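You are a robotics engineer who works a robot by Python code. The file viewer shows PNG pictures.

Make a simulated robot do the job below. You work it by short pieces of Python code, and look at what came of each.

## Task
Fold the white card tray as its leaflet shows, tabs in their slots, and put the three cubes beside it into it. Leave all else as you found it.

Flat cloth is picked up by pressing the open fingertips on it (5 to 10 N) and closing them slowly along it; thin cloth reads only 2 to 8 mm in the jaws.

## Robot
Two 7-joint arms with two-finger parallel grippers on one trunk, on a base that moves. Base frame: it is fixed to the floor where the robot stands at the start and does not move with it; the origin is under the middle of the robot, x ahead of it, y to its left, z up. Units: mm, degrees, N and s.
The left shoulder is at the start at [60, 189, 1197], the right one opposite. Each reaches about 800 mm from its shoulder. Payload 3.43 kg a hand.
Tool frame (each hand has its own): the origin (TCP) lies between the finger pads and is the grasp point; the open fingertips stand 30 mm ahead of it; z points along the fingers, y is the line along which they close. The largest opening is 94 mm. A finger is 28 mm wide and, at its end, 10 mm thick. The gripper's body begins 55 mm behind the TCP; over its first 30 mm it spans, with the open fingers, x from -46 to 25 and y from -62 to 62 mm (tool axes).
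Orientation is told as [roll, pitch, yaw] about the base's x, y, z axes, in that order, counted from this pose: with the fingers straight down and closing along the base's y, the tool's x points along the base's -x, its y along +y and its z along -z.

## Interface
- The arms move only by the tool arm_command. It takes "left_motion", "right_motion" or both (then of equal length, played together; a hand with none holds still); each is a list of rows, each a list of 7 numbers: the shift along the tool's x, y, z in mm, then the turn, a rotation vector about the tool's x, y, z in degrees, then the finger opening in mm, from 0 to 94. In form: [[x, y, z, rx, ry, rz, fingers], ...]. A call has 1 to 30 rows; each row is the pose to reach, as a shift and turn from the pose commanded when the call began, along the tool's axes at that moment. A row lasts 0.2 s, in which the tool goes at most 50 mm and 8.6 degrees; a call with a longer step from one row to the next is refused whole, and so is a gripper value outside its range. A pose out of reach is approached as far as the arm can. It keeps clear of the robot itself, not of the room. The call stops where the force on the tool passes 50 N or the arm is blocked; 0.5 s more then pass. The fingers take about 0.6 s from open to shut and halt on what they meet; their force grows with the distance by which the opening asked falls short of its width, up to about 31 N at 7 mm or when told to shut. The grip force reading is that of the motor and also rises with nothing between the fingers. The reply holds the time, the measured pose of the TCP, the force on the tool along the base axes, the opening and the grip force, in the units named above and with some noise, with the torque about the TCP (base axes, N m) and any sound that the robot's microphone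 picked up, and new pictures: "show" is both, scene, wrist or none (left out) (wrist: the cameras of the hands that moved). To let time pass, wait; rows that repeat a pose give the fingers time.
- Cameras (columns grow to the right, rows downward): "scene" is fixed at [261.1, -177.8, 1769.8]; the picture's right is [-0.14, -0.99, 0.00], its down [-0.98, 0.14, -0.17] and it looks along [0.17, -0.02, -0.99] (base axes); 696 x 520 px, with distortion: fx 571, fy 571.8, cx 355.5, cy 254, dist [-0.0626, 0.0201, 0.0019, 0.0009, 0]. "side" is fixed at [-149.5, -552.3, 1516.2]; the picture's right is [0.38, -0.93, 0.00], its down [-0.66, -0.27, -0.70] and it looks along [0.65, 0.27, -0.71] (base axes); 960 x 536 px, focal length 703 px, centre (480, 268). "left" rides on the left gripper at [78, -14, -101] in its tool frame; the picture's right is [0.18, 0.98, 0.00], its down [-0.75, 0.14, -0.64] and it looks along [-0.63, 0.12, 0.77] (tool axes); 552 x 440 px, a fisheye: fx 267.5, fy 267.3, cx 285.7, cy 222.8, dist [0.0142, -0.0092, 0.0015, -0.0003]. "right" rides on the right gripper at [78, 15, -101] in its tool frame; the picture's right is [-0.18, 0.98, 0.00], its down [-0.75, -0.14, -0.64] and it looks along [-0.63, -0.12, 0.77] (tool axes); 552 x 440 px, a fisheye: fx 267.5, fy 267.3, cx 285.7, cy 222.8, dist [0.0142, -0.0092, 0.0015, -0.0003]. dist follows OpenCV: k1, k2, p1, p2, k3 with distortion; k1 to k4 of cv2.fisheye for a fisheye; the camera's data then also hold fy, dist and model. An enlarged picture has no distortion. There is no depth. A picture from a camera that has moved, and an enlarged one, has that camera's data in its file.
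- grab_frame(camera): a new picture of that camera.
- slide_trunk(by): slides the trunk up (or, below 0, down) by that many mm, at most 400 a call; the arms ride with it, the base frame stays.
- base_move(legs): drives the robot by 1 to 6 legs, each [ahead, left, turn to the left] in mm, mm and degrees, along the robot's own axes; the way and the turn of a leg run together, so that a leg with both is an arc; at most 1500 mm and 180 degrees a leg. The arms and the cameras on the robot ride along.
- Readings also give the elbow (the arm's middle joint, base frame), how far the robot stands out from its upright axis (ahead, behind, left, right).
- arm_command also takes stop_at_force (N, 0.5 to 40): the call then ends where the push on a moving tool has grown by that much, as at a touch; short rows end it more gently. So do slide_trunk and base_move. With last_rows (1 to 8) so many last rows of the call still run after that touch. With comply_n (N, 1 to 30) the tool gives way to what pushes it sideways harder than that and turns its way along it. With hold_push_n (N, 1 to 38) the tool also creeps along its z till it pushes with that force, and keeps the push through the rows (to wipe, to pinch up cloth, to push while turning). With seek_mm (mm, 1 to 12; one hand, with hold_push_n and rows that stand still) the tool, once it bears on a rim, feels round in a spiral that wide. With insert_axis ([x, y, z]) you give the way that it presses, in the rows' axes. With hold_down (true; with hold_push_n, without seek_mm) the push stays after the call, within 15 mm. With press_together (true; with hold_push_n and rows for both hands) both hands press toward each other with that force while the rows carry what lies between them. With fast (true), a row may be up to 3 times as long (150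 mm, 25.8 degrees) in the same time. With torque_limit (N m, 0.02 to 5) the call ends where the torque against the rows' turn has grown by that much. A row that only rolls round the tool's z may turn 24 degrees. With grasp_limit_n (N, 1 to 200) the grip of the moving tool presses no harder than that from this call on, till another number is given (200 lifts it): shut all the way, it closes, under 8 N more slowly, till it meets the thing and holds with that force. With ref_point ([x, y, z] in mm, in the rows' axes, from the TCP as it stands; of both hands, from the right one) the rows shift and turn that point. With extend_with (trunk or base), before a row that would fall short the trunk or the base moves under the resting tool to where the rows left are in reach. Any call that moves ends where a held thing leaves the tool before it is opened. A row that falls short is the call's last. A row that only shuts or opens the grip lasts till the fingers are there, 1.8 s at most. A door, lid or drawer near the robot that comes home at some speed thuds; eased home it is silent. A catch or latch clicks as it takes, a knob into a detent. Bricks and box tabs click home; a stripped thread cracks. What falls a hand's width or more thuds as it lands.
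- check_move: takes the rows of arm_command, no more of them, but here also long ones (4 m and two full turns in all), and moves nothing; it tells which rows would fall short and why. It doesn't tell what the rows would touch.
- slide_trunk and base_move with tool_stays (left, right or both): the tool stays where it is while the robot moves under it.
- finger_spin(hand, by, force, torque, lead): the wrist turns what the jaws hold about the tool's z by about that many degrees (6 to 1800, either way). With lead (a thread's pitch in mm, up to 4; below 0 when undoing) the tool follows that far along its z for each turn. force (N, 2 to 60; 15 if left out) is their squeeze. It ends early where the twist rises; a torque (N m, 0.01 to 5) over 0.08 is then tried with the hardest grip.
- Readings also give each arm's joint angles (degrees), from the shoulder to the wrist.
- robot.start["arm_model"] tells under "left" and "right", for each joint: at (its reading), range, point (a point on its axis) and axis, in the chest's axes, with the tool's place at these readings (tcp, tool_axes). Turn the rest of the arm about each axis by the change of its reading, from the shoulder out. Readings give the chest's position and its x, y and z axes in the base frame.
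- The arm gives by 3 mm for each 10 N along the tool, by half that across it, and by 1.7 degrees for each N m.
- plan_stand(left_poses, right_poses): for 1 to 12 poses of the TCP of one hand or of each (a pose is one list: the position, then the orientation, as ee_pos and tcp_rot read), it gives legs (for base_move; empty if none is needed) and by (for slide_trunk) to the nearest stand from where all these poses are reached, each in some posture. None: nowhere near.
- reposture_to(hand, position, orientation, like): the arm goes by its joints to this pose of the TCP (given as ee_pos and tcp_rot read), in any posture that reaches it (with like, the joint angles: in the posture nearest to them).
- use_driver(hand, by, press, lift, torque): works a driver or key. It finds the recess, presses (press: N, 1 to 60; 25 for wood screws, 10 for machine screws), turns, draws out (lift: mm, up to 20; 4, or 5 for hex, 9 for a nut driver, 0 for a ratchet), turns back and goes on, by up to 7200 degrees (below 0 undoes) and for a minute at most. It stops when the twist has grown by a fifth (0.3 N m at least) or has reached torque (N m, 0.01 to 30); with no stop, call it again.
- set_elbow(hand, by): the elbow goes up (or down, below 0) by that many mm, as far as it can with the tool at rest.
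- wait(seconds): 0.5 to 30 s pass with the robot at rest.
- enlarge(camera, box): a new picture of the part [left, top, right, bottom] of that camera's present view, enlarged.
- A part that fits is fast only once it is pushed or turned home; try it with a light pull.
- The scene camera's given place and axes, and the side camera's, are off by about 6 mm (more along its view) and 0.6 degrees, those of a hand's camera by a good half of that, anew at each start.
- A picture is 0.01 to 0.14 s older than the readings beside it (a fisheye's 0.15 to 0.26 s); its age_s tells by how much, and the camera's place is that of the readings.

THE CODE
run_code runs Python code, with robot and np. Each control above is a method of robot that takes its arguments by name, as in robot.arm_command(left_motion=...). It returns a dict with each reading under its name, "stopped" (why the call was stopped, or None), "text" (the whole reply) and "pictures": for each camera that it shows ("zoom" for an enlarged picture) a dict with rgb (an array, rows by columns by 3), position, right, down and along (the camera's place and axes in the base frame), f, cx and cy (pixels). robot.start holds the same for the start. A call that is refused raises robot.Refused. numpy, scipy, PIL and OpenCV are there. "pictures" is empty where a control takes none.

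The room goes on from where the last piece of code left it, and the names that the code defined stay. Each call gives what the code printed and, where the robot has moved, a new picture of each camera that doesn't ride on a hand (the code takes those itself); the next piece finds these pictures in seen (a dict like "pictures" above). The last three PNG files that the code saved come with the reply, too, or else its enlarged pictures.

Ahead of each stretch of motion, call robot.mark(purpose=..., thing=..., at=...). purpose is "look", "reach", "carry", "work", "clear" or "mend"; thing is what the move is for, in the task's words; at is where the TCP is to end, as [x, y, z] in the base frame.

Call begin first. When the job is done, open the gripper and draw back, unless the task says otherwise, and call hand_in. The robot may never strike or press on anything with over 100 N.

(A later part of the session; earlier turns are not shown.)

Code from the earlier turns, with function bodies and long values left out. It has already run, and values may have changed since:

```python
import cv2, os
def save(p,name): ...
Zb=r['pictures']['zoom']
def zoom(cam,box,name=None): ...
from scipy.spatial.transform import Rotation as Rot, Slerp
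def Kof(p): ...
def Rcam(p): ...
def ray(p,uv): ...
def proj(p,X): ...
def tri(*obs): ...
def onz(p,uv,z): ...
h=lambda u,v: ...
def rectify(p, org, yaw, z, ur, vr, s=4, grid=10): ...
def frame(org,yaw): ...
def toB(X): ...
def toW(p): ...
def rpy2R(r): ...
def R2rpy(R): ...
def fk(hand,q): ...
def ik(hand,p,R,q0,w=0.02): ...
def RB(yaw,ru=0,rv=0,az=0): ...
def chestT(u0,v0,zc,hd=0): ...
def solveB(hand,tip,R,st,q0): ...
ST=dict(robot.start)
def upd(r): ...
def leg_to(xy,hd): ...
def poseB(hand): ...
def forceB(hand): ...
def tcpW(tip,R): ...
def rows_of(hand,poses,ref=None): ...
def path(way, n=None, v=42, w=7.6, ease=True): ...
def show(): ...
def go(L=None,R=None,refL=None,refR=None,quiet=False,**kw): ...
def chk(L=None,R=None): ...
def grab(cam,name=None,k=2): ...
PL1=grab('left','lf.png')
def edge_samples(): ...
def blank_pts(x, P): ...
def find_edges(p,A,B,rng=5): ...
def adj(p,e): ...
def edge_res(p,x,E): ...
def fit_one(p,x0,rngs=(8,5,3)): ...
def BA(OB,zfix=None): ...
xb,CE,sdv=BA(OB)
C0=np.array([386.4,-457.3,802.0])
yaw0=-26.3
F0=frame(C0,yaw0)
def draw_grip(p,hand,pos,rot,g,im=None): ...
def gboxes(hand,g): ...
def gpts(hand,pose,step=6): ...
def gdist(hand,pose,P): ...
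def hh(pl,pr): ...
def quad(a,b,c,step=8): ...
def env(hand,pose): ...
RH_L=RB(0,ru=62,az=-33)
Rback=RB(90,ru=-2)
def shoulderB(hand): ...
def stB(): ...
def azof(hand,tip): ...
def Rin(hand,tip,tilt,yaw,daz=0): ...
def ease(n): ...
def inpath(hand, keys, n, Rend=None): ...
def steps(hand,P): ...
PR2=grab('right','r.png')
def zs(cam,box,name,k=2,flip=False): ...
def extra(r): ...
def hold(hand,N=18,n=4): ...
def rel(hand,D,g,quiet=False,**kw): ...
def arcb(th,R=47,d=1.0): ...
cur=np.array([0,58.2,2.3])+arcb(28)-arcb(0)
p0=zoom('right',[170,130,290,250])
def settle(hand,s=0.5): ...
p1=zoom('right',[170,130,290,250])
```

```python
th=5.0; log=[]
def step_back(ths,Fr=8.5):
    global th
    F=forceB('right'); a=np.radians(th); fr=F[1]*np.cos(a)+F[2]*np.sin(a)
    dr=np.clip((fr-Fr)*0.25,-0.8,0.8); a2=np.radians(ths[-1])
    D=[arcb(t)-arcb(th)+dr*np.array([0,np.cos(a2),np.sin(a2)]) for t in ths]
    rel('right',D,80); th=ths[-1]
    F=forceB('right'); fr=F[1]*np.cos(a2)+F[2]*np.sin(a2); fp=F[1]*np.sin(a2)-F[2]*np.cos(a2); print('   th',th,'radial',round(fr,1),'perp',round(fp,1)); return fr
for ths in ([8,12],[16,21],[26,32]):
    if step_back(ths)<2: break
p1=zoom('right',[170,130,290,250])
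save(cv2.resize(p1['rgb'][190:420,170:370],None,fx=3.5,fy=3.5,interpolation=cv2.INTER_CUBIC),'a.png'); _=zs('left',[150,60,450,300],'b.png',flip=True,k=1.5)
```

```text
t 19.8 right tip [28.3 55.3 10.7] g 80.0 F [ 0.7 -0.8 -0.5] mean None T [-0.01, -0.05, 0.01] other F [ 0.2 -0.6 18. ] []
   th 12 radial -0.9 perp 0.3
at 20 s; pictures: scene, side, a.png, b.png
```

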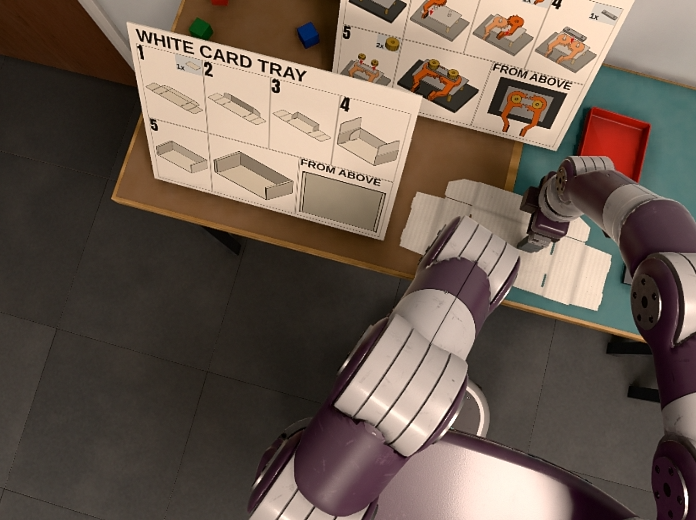

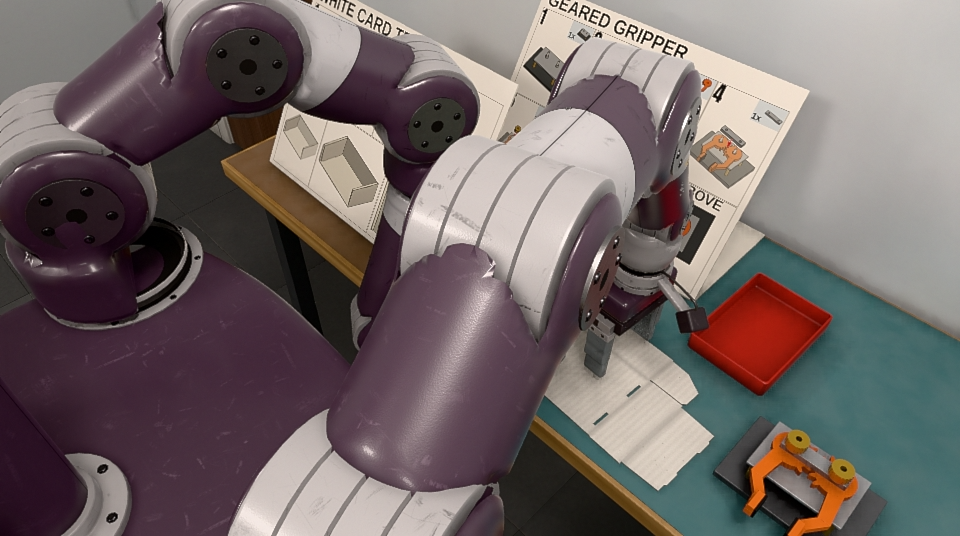

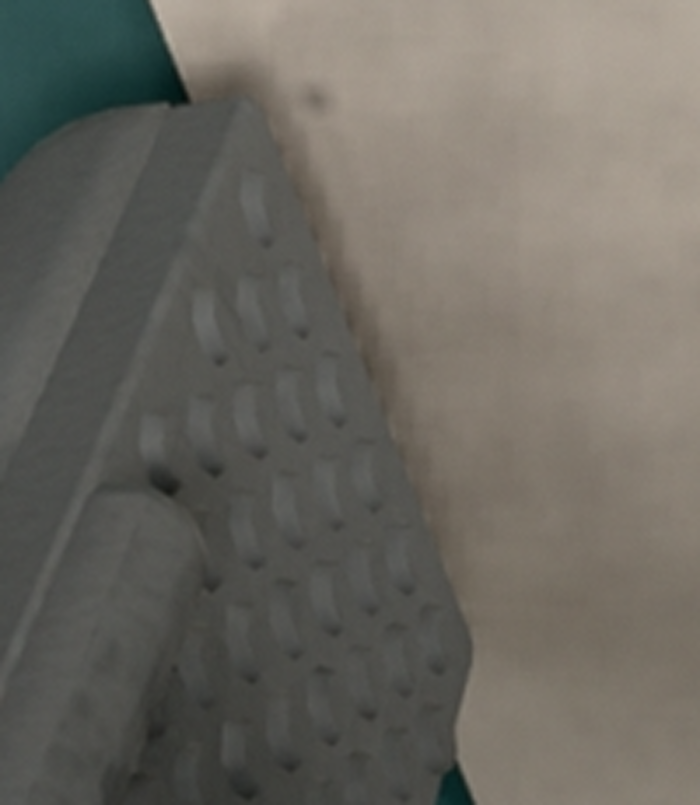

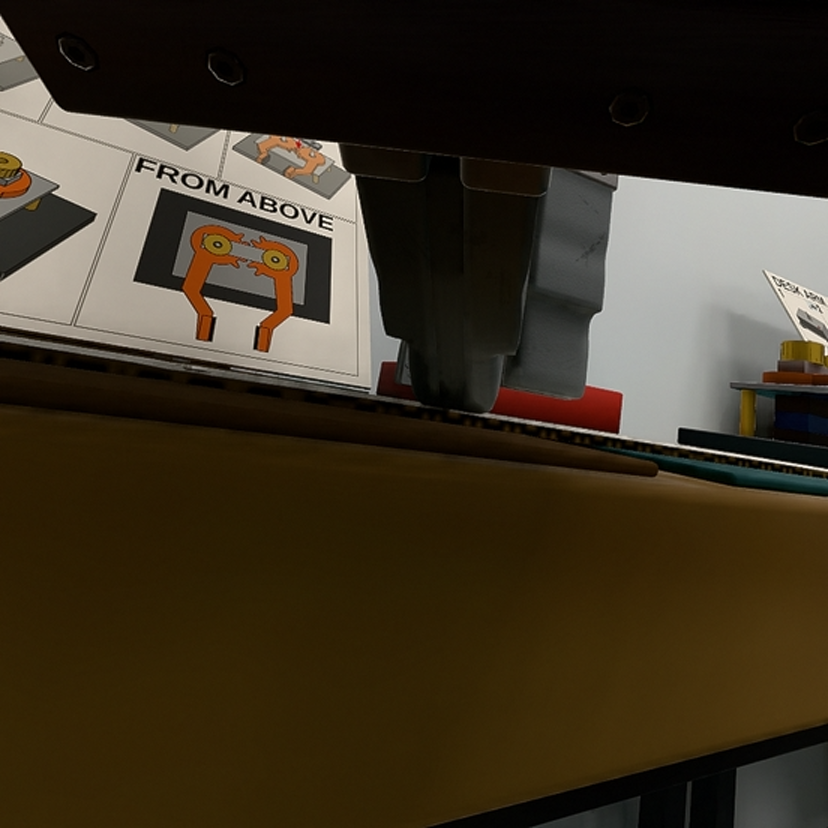

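```python
PR5=grab('right')
a=rectify(adj(PR5,CE['right']),C0,yaw0,801.5,(-60,40),(70,150),s=7); b=rectify(adj(PR2,CE['right']),C0,yaw0,801.5,(-60,40),(70,150),s=7)
c=rectify(adj(Zb,CE['scene']),C0,yaw0,801.5,(-60,40),(70,150),s=7)
save(np.hstack([a,b,c]),'rect.png')
Rg=RB(90,ru=-4,rv=13); print(np.round(Rg,3).tolist())
def corner_pose(c,R,g,loc=(14,-1)):   # tip centre such that the pad's bottom corner is at c
    return (np.array(c,float)-R@[loc[0],loc[1]*g/2,0],R,g)
pl=poseB('left')
for c,g in [((-18,104,-2),80),((-18,90,30),80),((-18,78,38),55),((-18,58,34),30),((-18,38,24),20)]:
    ps=corner_pose(c,Rg,g); q,e1,e2,P=solveB('right',ps[0],ps[1],stB(),ST['right_joint angles']); print(ps[0],hh(pl,ps),q,P[3])
```

```text
[[0.974, 0.008, -0.225], [-0.008, -0.998, -0.069], [-0.225, 0.069, -0.972]]
[-31.3  64.2   3.9] (11, 'tip', 'fing') [-19.2  67.3  20.7  54.8  22.2  38.7 -88.1] [ 84.9 -99.8 426.8]
[-31.3  50.2  35.9] (9, 'tip', 'tip') [-19.8  58.8  23.6  61.7  22.9  37.4 -88.5] [  85.  -108.9  463.3]
[-31.4  50.7  43. ] (20, 'tip', 'tip') [-19.8  57.8  23.5  62.4  22.7  37.8 -88.2] [  85.4 -110.   468.8]
[-31.5  43.1  38.2] (20, 'tip', 'tip') [-20.1  57.   24.9  63.4  23.6  36.3 -89. ] [  84.4 -111.9  469.2]
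[-31.6  28.1  27.8] (8, 'tip', 'tip') [-20.7  55.4  27.9  65.   25.5  33.3 -90.7] [  82.2 -115.6  468.5]
at 20 s; pictures: none, as the robot has not moved
```

View /workdir/runs/start0/rect.png

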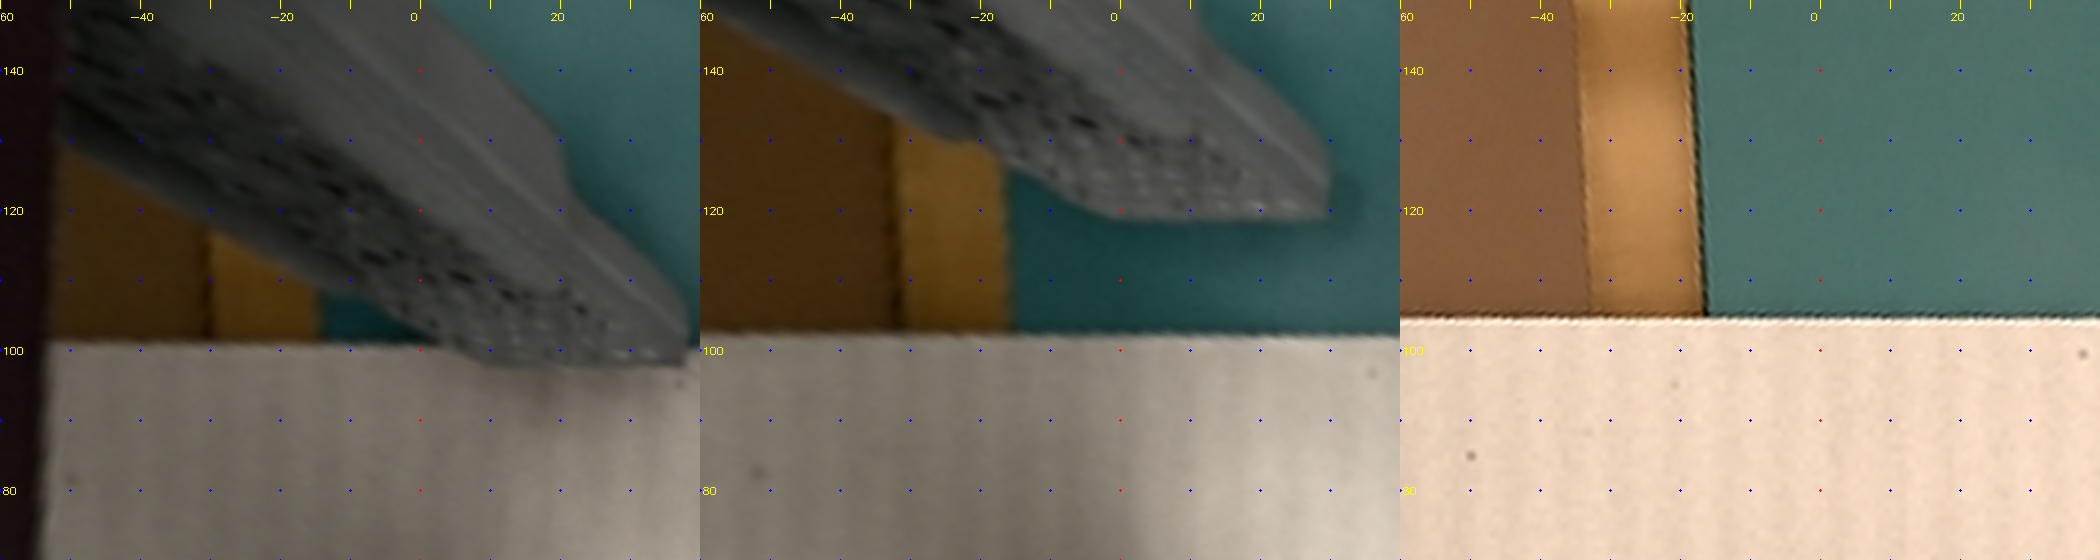

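```python
Rg=RB(90.5,ru=-4.8,rv=13); G=66
p_h=corner_pose((-18.5,106,3.0),Rg,G)
robot.mark(purpose='mend',thing='back wall of the tray (catch its edge again)',at=tcpW(p_h[0]-[0,4,5],Rg))
P=path([poseB('right'),((0,68,13),RB(90,ru=-3.5,rv=7),72),p_h],v=25,w=5)
r=go(R=P)
_=zs('right',[180,130,300,250],'a.png',k=1.5)
```

```text
left tip [-12.87, -10.11, 14.11] z [0.493, 0.747, -0.446] y [-0.835, 0.55, -0.001] g 0.0 gf 24.1 F [-1.7 -0.  17.8] q [-16.9, 60.3, 50.6, 89.5, -15.0, -83.1, -5.8] elb [-112.  -130.7  385. ]
right tip [-33.11, 73.34, 7.98] z [-0.224, -0.088, -0.971] y [0.021, -0.996, 0.085] g 65.0 gf 0.0 F [ 0.2 -0.1 -0.5] q [-19.1, 70.3, 17.1, 52.4, 20.8, 42.6, -87.0] elb [ 87.  -95.9 422.3]
at 21 s; pictures: scene, side, a.png
```

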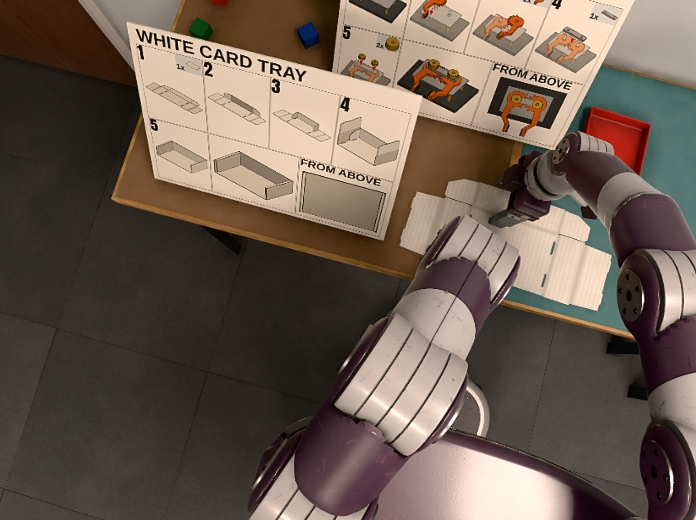

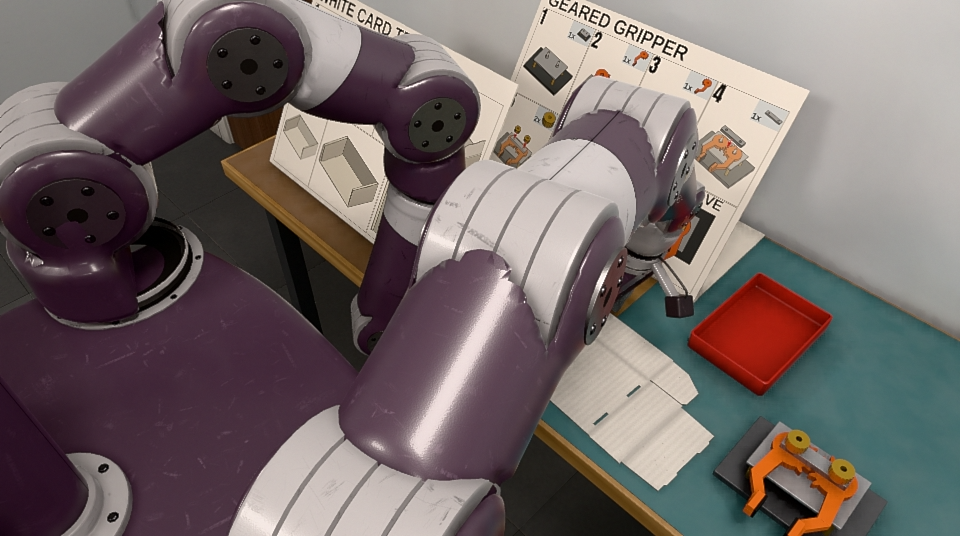

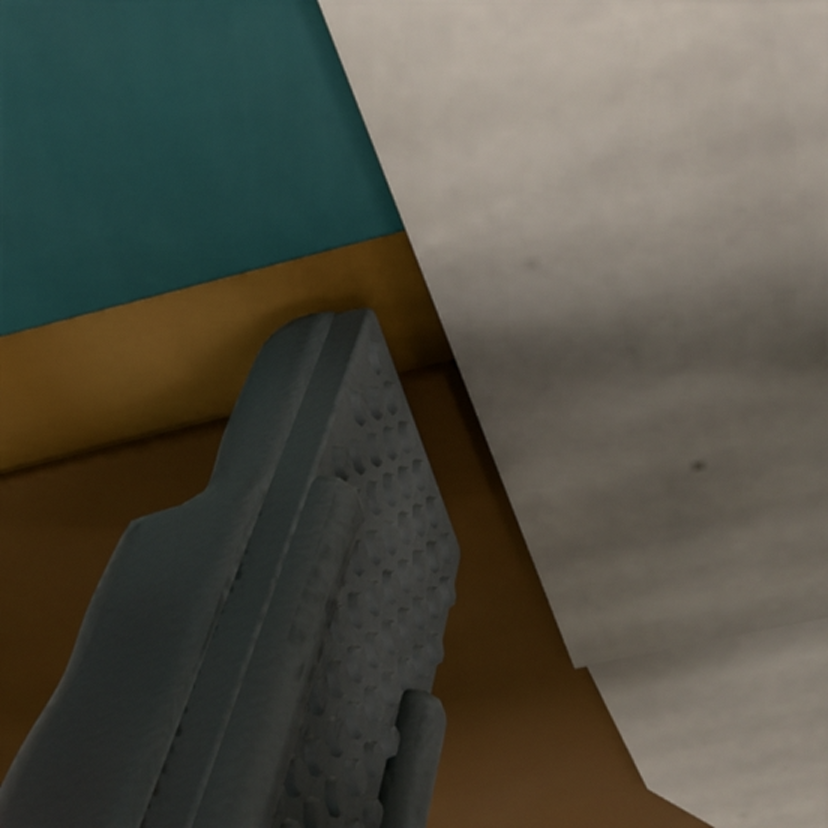

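```python
G=65
r=rel('right',[(1.5,-2.5,-0.5),(2,-4.2,-1.5)]+[(2,-4.5,-z) for z in np.arange(2.4,8.5,0.8)],G,stop_at_force=2.0)
_=zs('right',[180,130,300,250],'a.png',k=1.5); _=zs('left',[270,110,400,214],'b.png',flip=True,k=1.5)
```

```text
t 23.2 right tip [-29.8  68.8   3.9] g 65.1 F [0.4 1.2 1. ] mean None T [0.06, -0.01, -0.02] other F [-0.3  0.1 18.3] ["stopped in row 7 (right hand): the force on the tool changed by as much as was asked; the commanded pose now lies on the row's line, as far along as the tool got"]
at 23 s; pictures: scene, side, a.png, b.png
```

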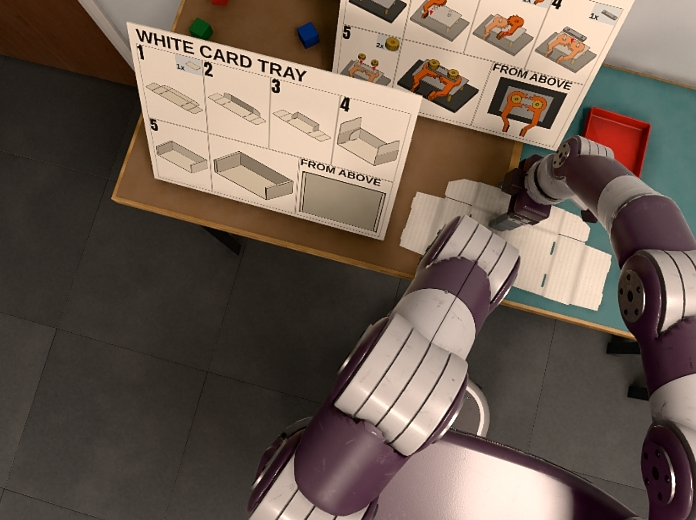

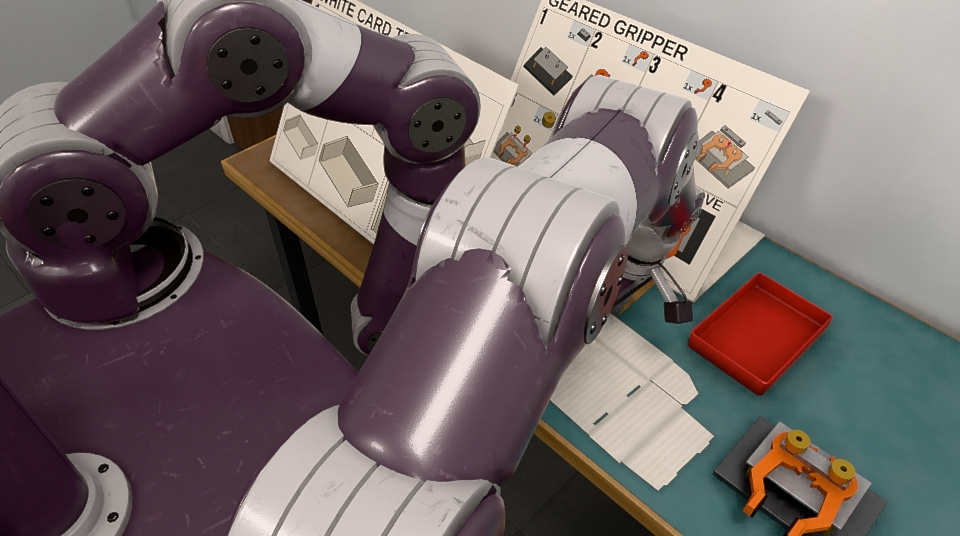

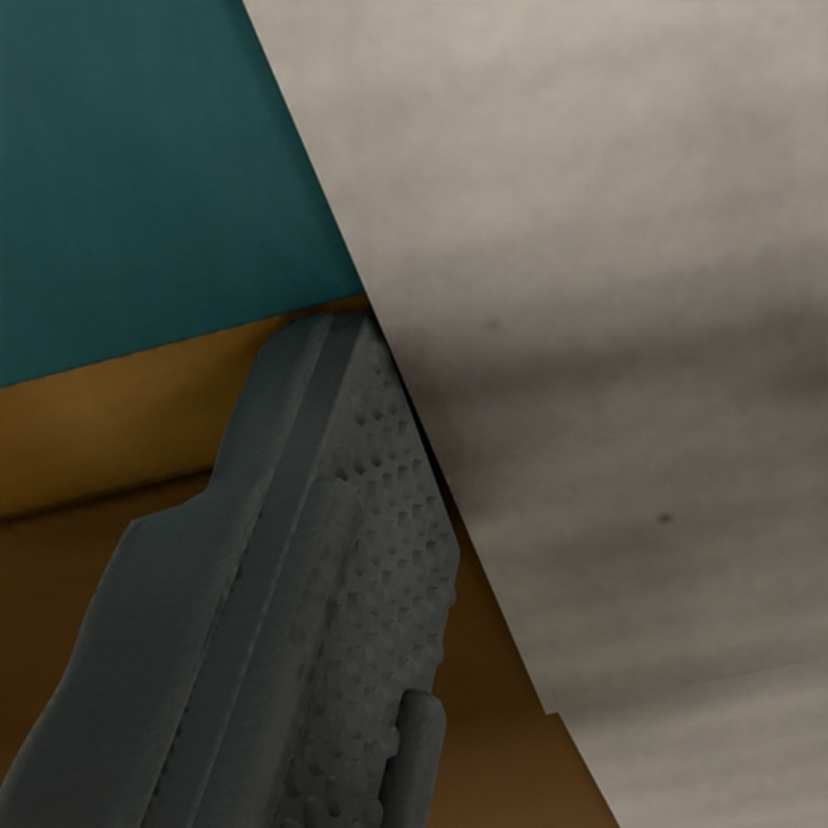

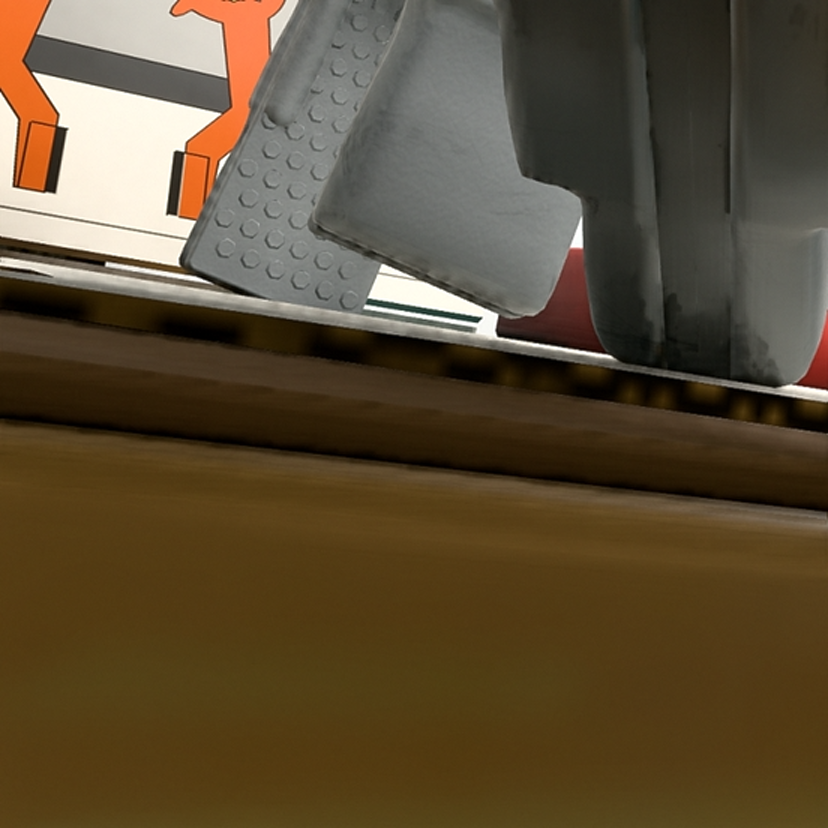

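```python
robot.mark(purpose='work',thing='back wall of the tray (fold up)',at=tcpW((-30,25,28),Rg))
r=rel('right',[(-.3,-1.8,-0.2),(-.5,-3.4,-0.3),(-.5,-3.6,0.3)],G)
F=forceB('right'); dv=-np.clip((7.5-F[1])*0.25,0,1.2)
r=rel('right',[arcb(t)-arcb(0)+[0,dv,0] for t in (4,11,19,27)],G); th=27
_=zs('right',[180,130,300,250],'a.png',k=1.5); _=zs('left',[150,60,450,300],'b.png',flip=True,k=1.5)
```

```text
t 24.1 right tip [-30.9  68.    4.9] g 65.7 F [0.1 6.5 0.5] mean None T [0.21, -0.03, -0.02] other F [-0.  -0.6 20.2] []
t 25.4 right tip [-31.8  60.6  26.2] g 65.2 F [0.1 0.  0.3] mean None T [-0.0, 0.03, 0.0] other F [ 0.4 -0.2 19.1] []
at 25 s; pictures: scene, side, a.png, b.png
```

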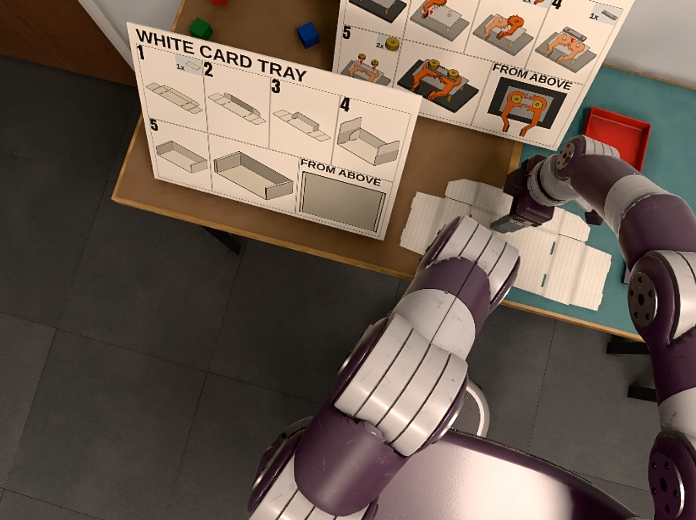

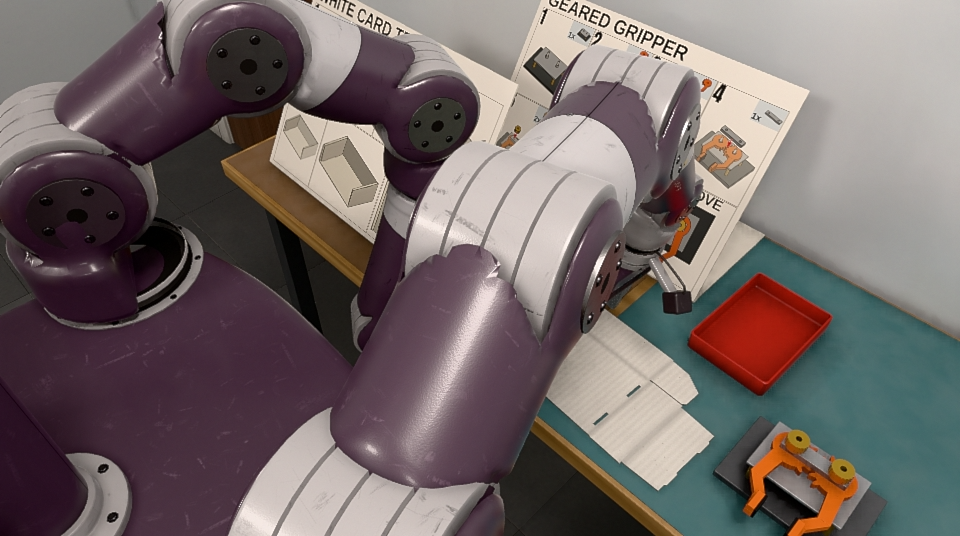

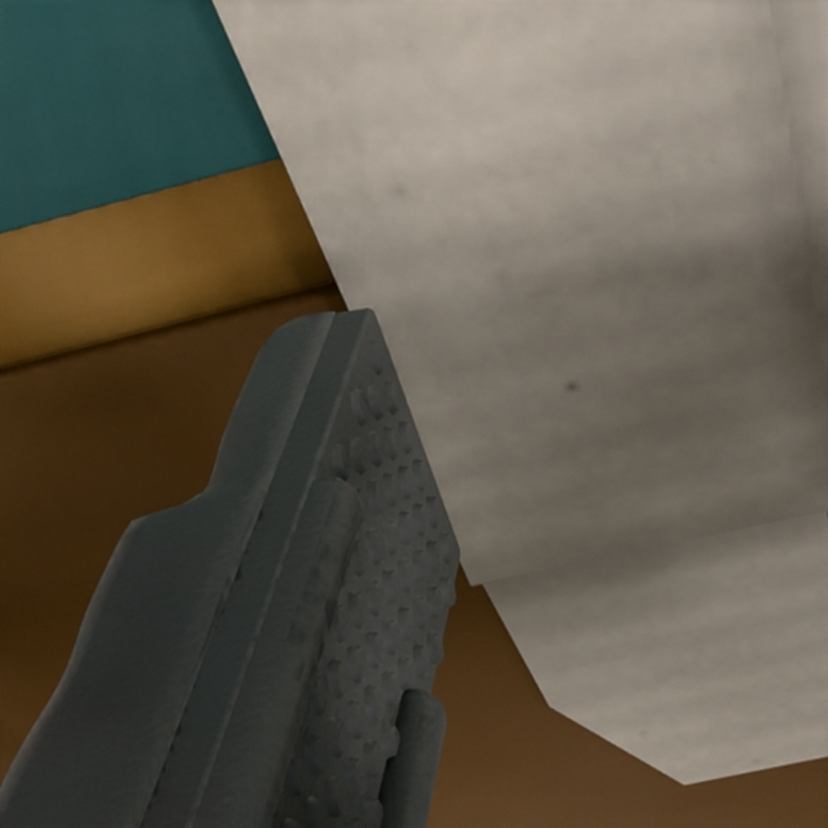

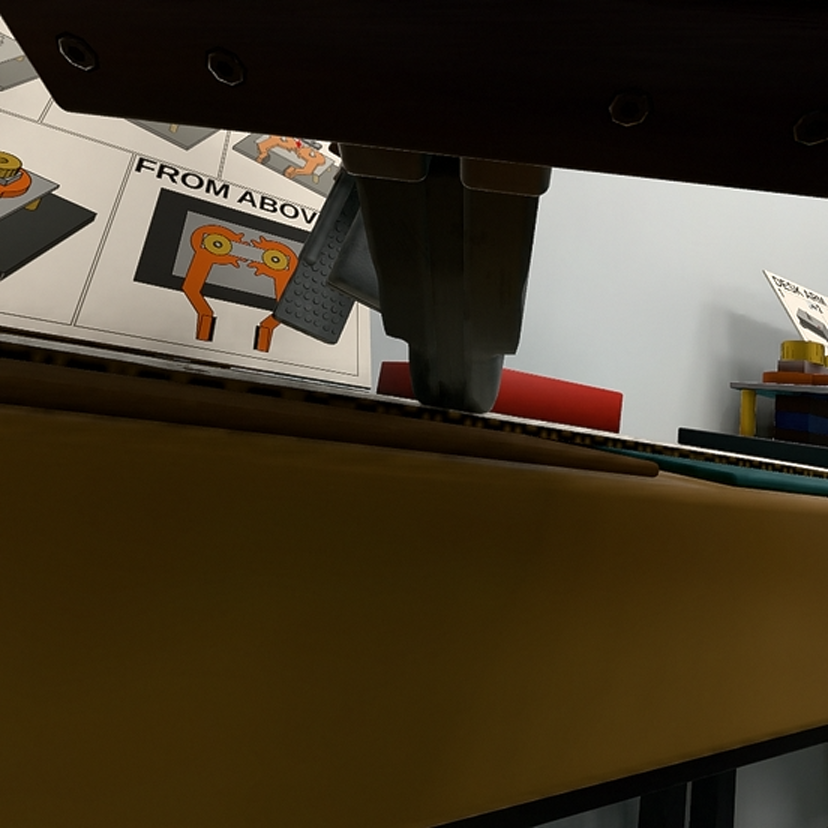

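```python
tl=poseB('left')[0]
def chkL(ps): print(robot.check_move(left_motion=rows_of('left',ps))['text'])
def chkR(ps): print(robot.check_move(right_motion=rows_of('right',ps))['text'])
ps=[((-14,-72,14),RH_L,0),((-14,-135,18),RH_L,0),((-14,-135,-28),RH_L,0),((-14,-108,-28),RH_L,0),((-14,-90,45),RH_L,0),((-14,-45,76),RH_L,0)]
chkL(ps)
ps2=[((-14,-72,14),RH_L,0),((-120,-140,18),RH_L,0),((-120,-140,-28),RH_L,0),((-120,-112,-28),RH_L,0),((-95,-112,30),RH_L,0)]
chkL(ps2)
for p in ps+ps2[1:]:
    q,e1,e2,P=solveB('left',p[0],p[1],stB(),ST['left_joint angles']); print(p[0],q,round(e1),P[3],P[5])
save(rectify(adj(PL1,CE['left']),C0,yaw0,800,(-200,200),(-130,-40),s=3.5),'rect.png')
```

```text
every row is in reach
every row is in reach
(-14, -72, 14) [-24.1  59.4  56.7  94.4  -8.  -92.2  -4.7] 0 [ -83.9 -147.5  374.9] [-127.  -246.   124.3]
(-14, -135, 18) [ -38.6   60.2   63.6   96.6    4.9 -102.1    3.5] 0 [ -35.2 -192.4  357.1] [-127.  -309.   128.3]
(-14, -135, -28) [ -38.5   70.9   61.4   86.6    4.8 -100.6    3.3] 0 [ -39.1 -197.2  315. ] [-127.  -309.    82.3]
(-14, -108, -28) [-30.8  69.9  58.7  86.5  -2.1 -97.1  -1.5] 0 [ -62.7 -172.3  323.6] [-127.  -282.    82.3]
(-14, -90, 45) [-27.1  53.   58.8 101.9  -5.4 -95.5  -3.5] 0 [ -72.6 -155.7  399.6] [-127.  -264.   155.3]
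(-14, -45, 76) [-20.7  46.   53.3 106.  -11.1 -86.7  -5.4] 0 [ -98.2 -140.2  445.8] [-127.  -219.   186.3]
(-120, -140, 18) [ 29.5  60.8  65.9  96.3 -51.8 -86.1 -37.5] 0 [-312.4 -176.   349.8] [-233.  -314.   128.3]
(-120, -140, -28) [ 29.6  71.5  63.4  86.3 -52.  -85.  -36.2] 0 [-309.2 -181.9  308.4] [-233.  -314.    82.3]
(-120, -112, -28) [ 22.4  70.2  60.5  86.4 -46.9 -85.8 -30.1] 0 [-285.7 -160.8  318.8] [-233.  -286.    82.3]
(-95, -112, 30) [  9.6  57.2  63.7  99.1 -36.9 -93.3 -26.1] 0 [-233.6 -140.7  369.6] [-208.  -286.   140.3]
at 25 s; pictures: scene, side, rect.png
```

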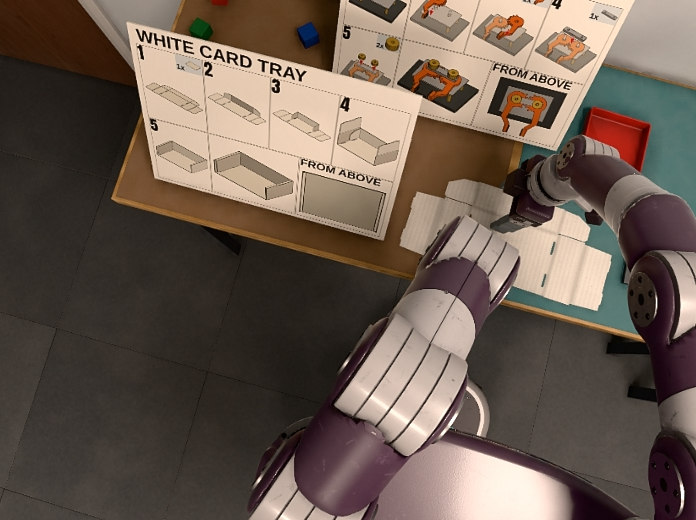

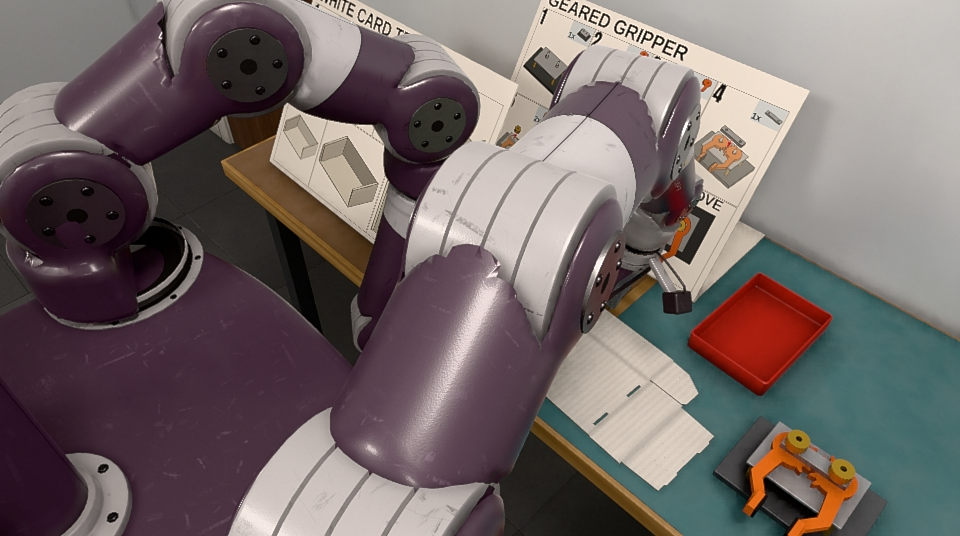

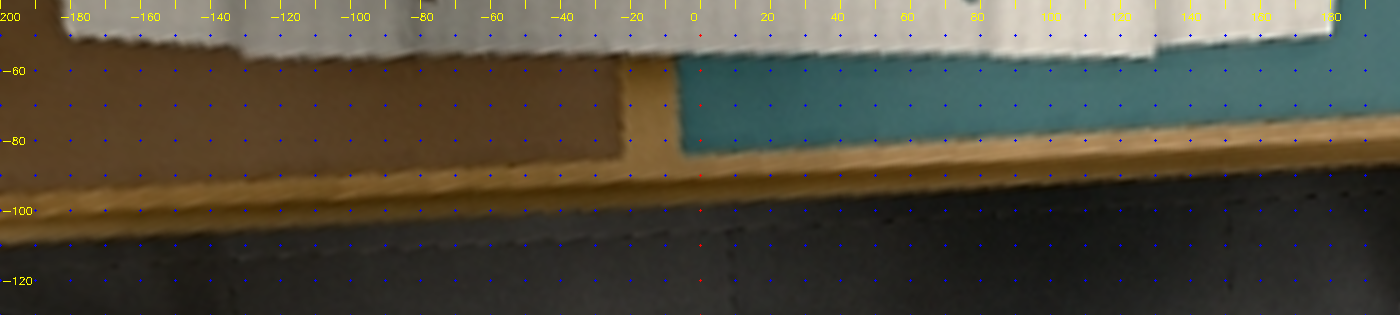

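```python
t,R,g=poseB('left')
P=[(t+np.array([2,-60,0])*s,Rot.from_euler('z',3*s,degrees=True).as_matrix()@R,0) for s in ease(8)]
robot.mark(purpose='work',thing='white card tray (draw its front over the table edge)',at=tcpW(*P[-1][:2]))
r=go(L=P,hold_push_n=9,insert_axis=(R.T@[0,0,-1.]).tolist(),hold_down=True)
PR6=grab('right','r.png',k=1.5)
save(rectify(adj(PR6,CE['right']),C0,yaw0,802.5,(-200,200),(-150,110),s=3.5),'rect.png')
```

```text
left tip [-11.41, -70.8, 11.11] z [0.444, 0.765, -0.466] y [-0.865, 0.502, 0.0] g 0.0 gf 24.1 F [-1.8  1.2  1.8] q [-28.2, 59.7, 57.0, 93.6, -1.9, -92.6, -1.2] elb [ -67.4 -159.3  372.4]
right tip [-29.86, 61.97, 25.78] z [-0.224, -0.089, -0.971] y [0.02, -0.996, 0.087] g 65.2 gf 0.1 F [ 0.3 -0.6  0. ] q [-19.3, 63.8, 20.1, 58.2, 21.7, 40.4, -88.0] elb [  87.7 -102.6  448.2]
at 27 s; pictures: scene, side, r.png, rect.png
```

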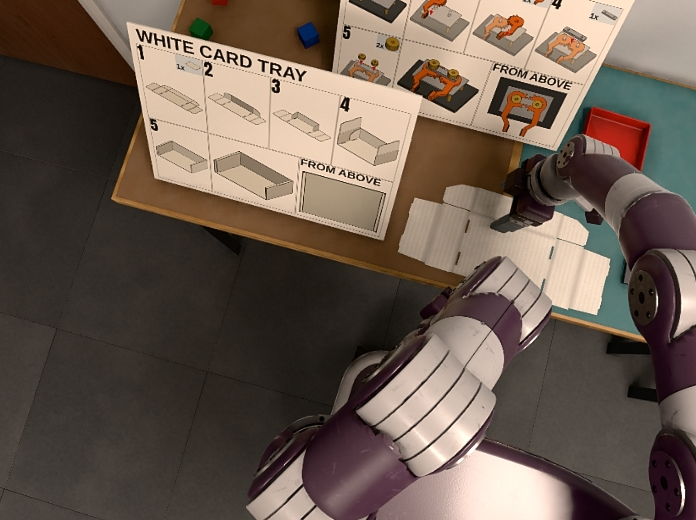

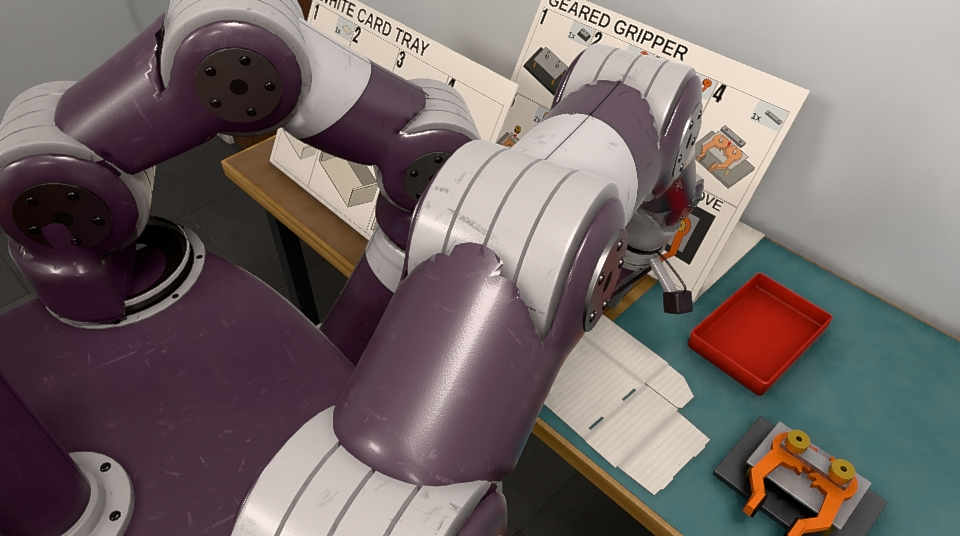

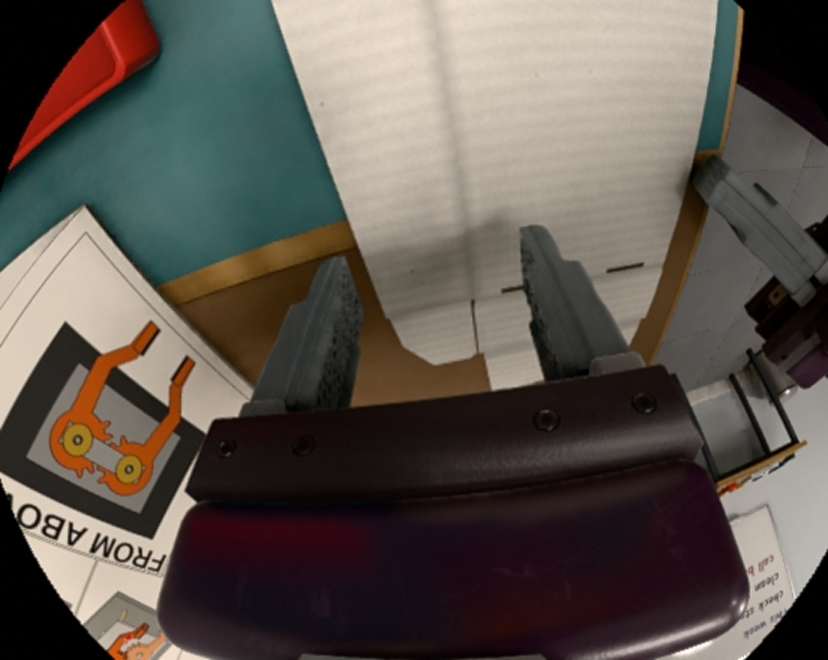

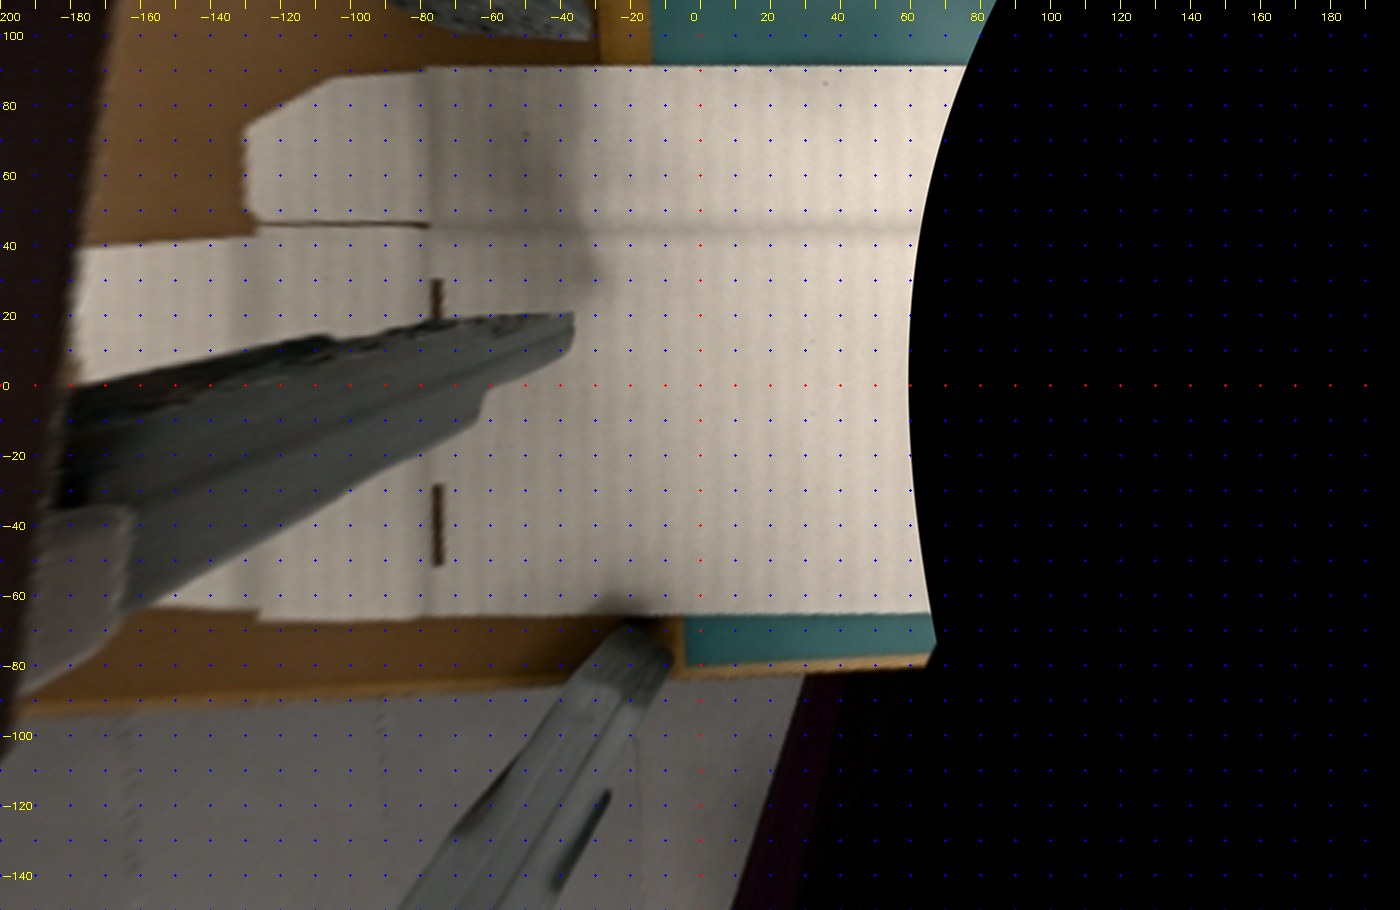

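```python
RH_L=RB(0,ru=62,az=-30)
Rp=RB(90,ru=-3); G=65
wl=[poseB('left'),((-12,-85,18),RH_L,0),((-13,-108,14),RH_L,0),((-14,-110,-8),RH_L,0),((-14,-108,-31),RH_L,0)]
wr=[poseB('right'),((-8,66,15),RB(90,ru=-3.5,rv=4),G),((1,65,5),Rp,G)]
robot.mark(purpose='mend',thing='white card tray (push it toward the table edge)',at=tcpW((1,10,2),Rp))
r=go(path(wl,n=7),path(wr,n=7))
_=zs('right',[180,130,300,250],'a.png',k=1.5); p=grab('left'); save(cv2.resize(p['rgb'][::-1,::-1],None,fx=1.5,fy=1.5),'lf.png')
```

```text
left tip [-12.41, -108.74, -30.68] z [0.444, 0.763, -0.469] y [-0.864, 0.503, -0.001] g 0.0 gf 24.2 F [-0.1  1.1 -1.7] q [-35.5, 70.0, 59.7, 85.2, 4.5, -96.9, 2.9] elb [ -45.6 -188.   321.1]
right tip [1.2, 63.89, 5.84] z [0.0, -0.054, -0.999] y [0.0, -0.999, 0.054] g 65.2 gf 0.1 F [-0.1  0.6  0. ] q [-21.9, 67.3, 18.2, 56.7, 1.7, 40.5, -69.1] elb [  71.5 -102.1  432.1]
at 29 s; pictures: scene, side, a.png, lf.png
```

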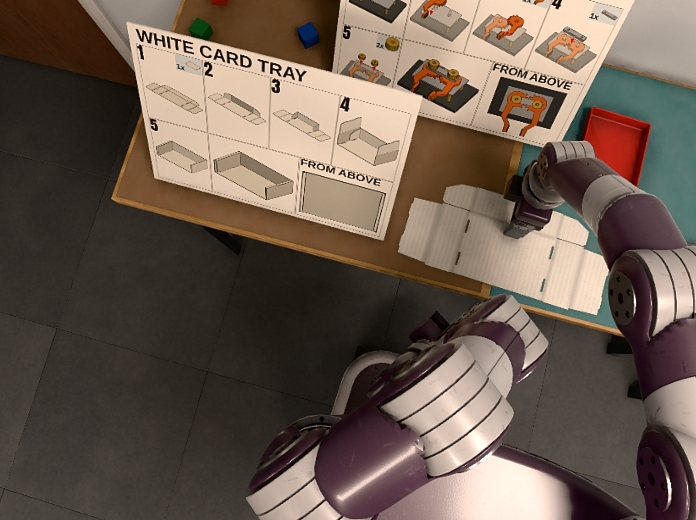

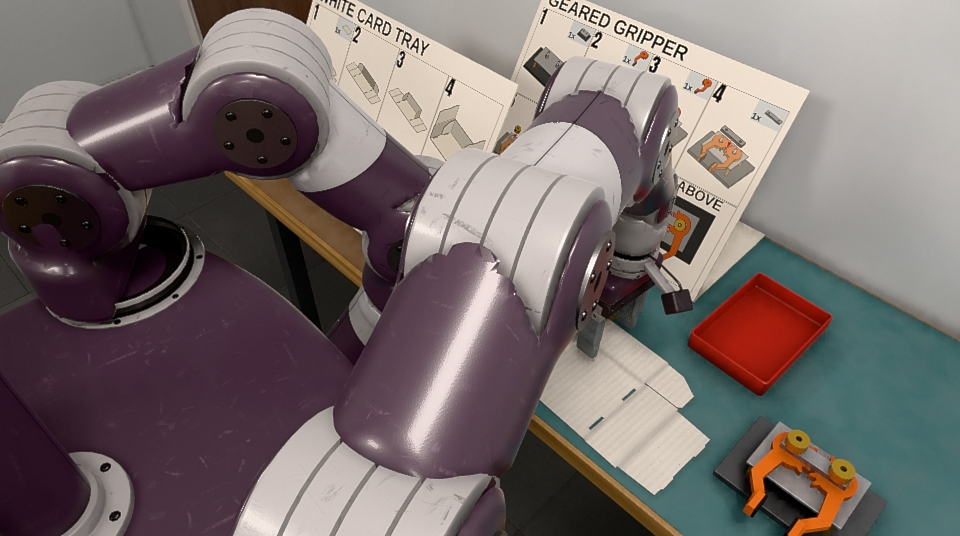

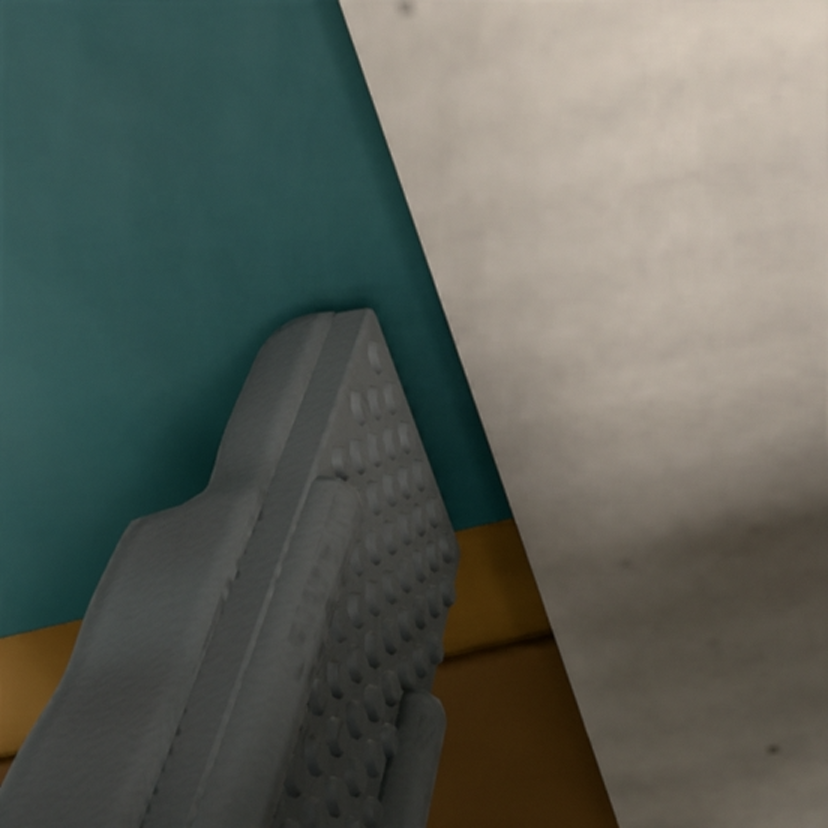

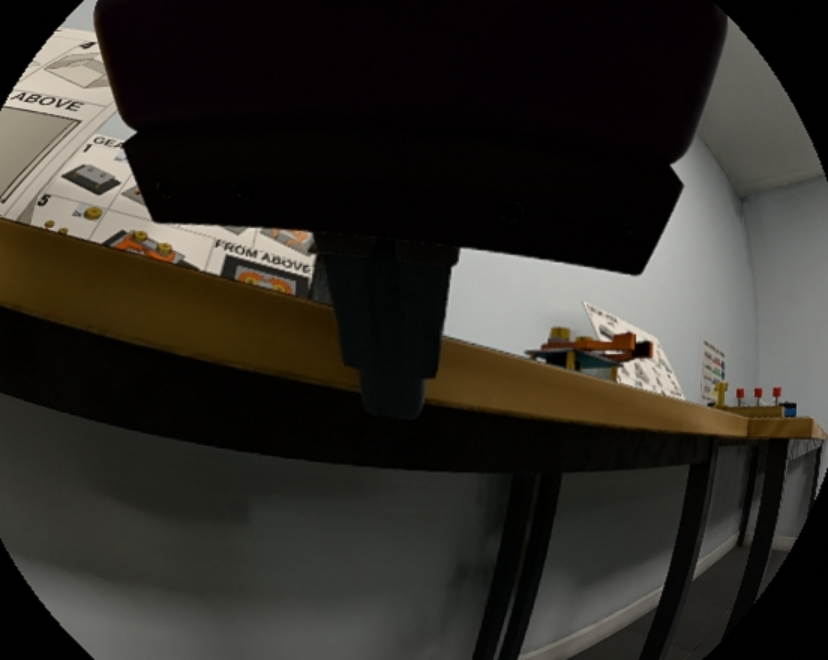

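```python
t,R,g=poseB('right')
vs=[0,-2,-6,-13,-22,-31,-40,-49,-56,-60]
P=[(t+np.array([-v/60*2,v,-3.0]),Rot.from_euler('z',-v/60*3,degrees=True).as_matrix()@R,G) for v in vs]
robot.mark(purpose='work',thing='white card tray (push its front over the table edge)',at=tcpW(*P[-1][:2]))
r=go(R=P,hold_push_n=2.5)
PR6=grab('right'); Zc=zoom('scene',[380,180,620,360])
save(rectify(adj(PR6,CE['right']),C0,yaw0,802.0,(-200,200),(-150,80),s=3.5),'rect.png')
save(rectify(adj(Zc,CE['scene']),C0,yaw0,803.4,(-200,200),(-150,80),s=3.5),'rect2.png')
```

```text
left tip [-12.38, -108.57, -30.83] z [0.445, 0.761, -0.471] y [-0.864, 0.504, -0.002] g 0.0 gf 24.2 F [-0.3  0.5 -0.7] q [-35.4, 69.9, 59.7, 85.3, 4.4, -96.8, 2.9] elb [ -46.4 -187.7  321.6]
right tip [4.11, 4.03, 1.33] z [-0.001, -0.045, -0.999] y [0.052, -0.998, 0.045] g 65.0 gf 0.4 F [0.1 2.1 1.4] q [-24.6, 56.4, 27.3, 70.6, 2.3, 27.9, -70.3] elb [  66.2 -121.8  464.2]
at 32 s; pictures: scene, side, rect.png, rect2.png
```

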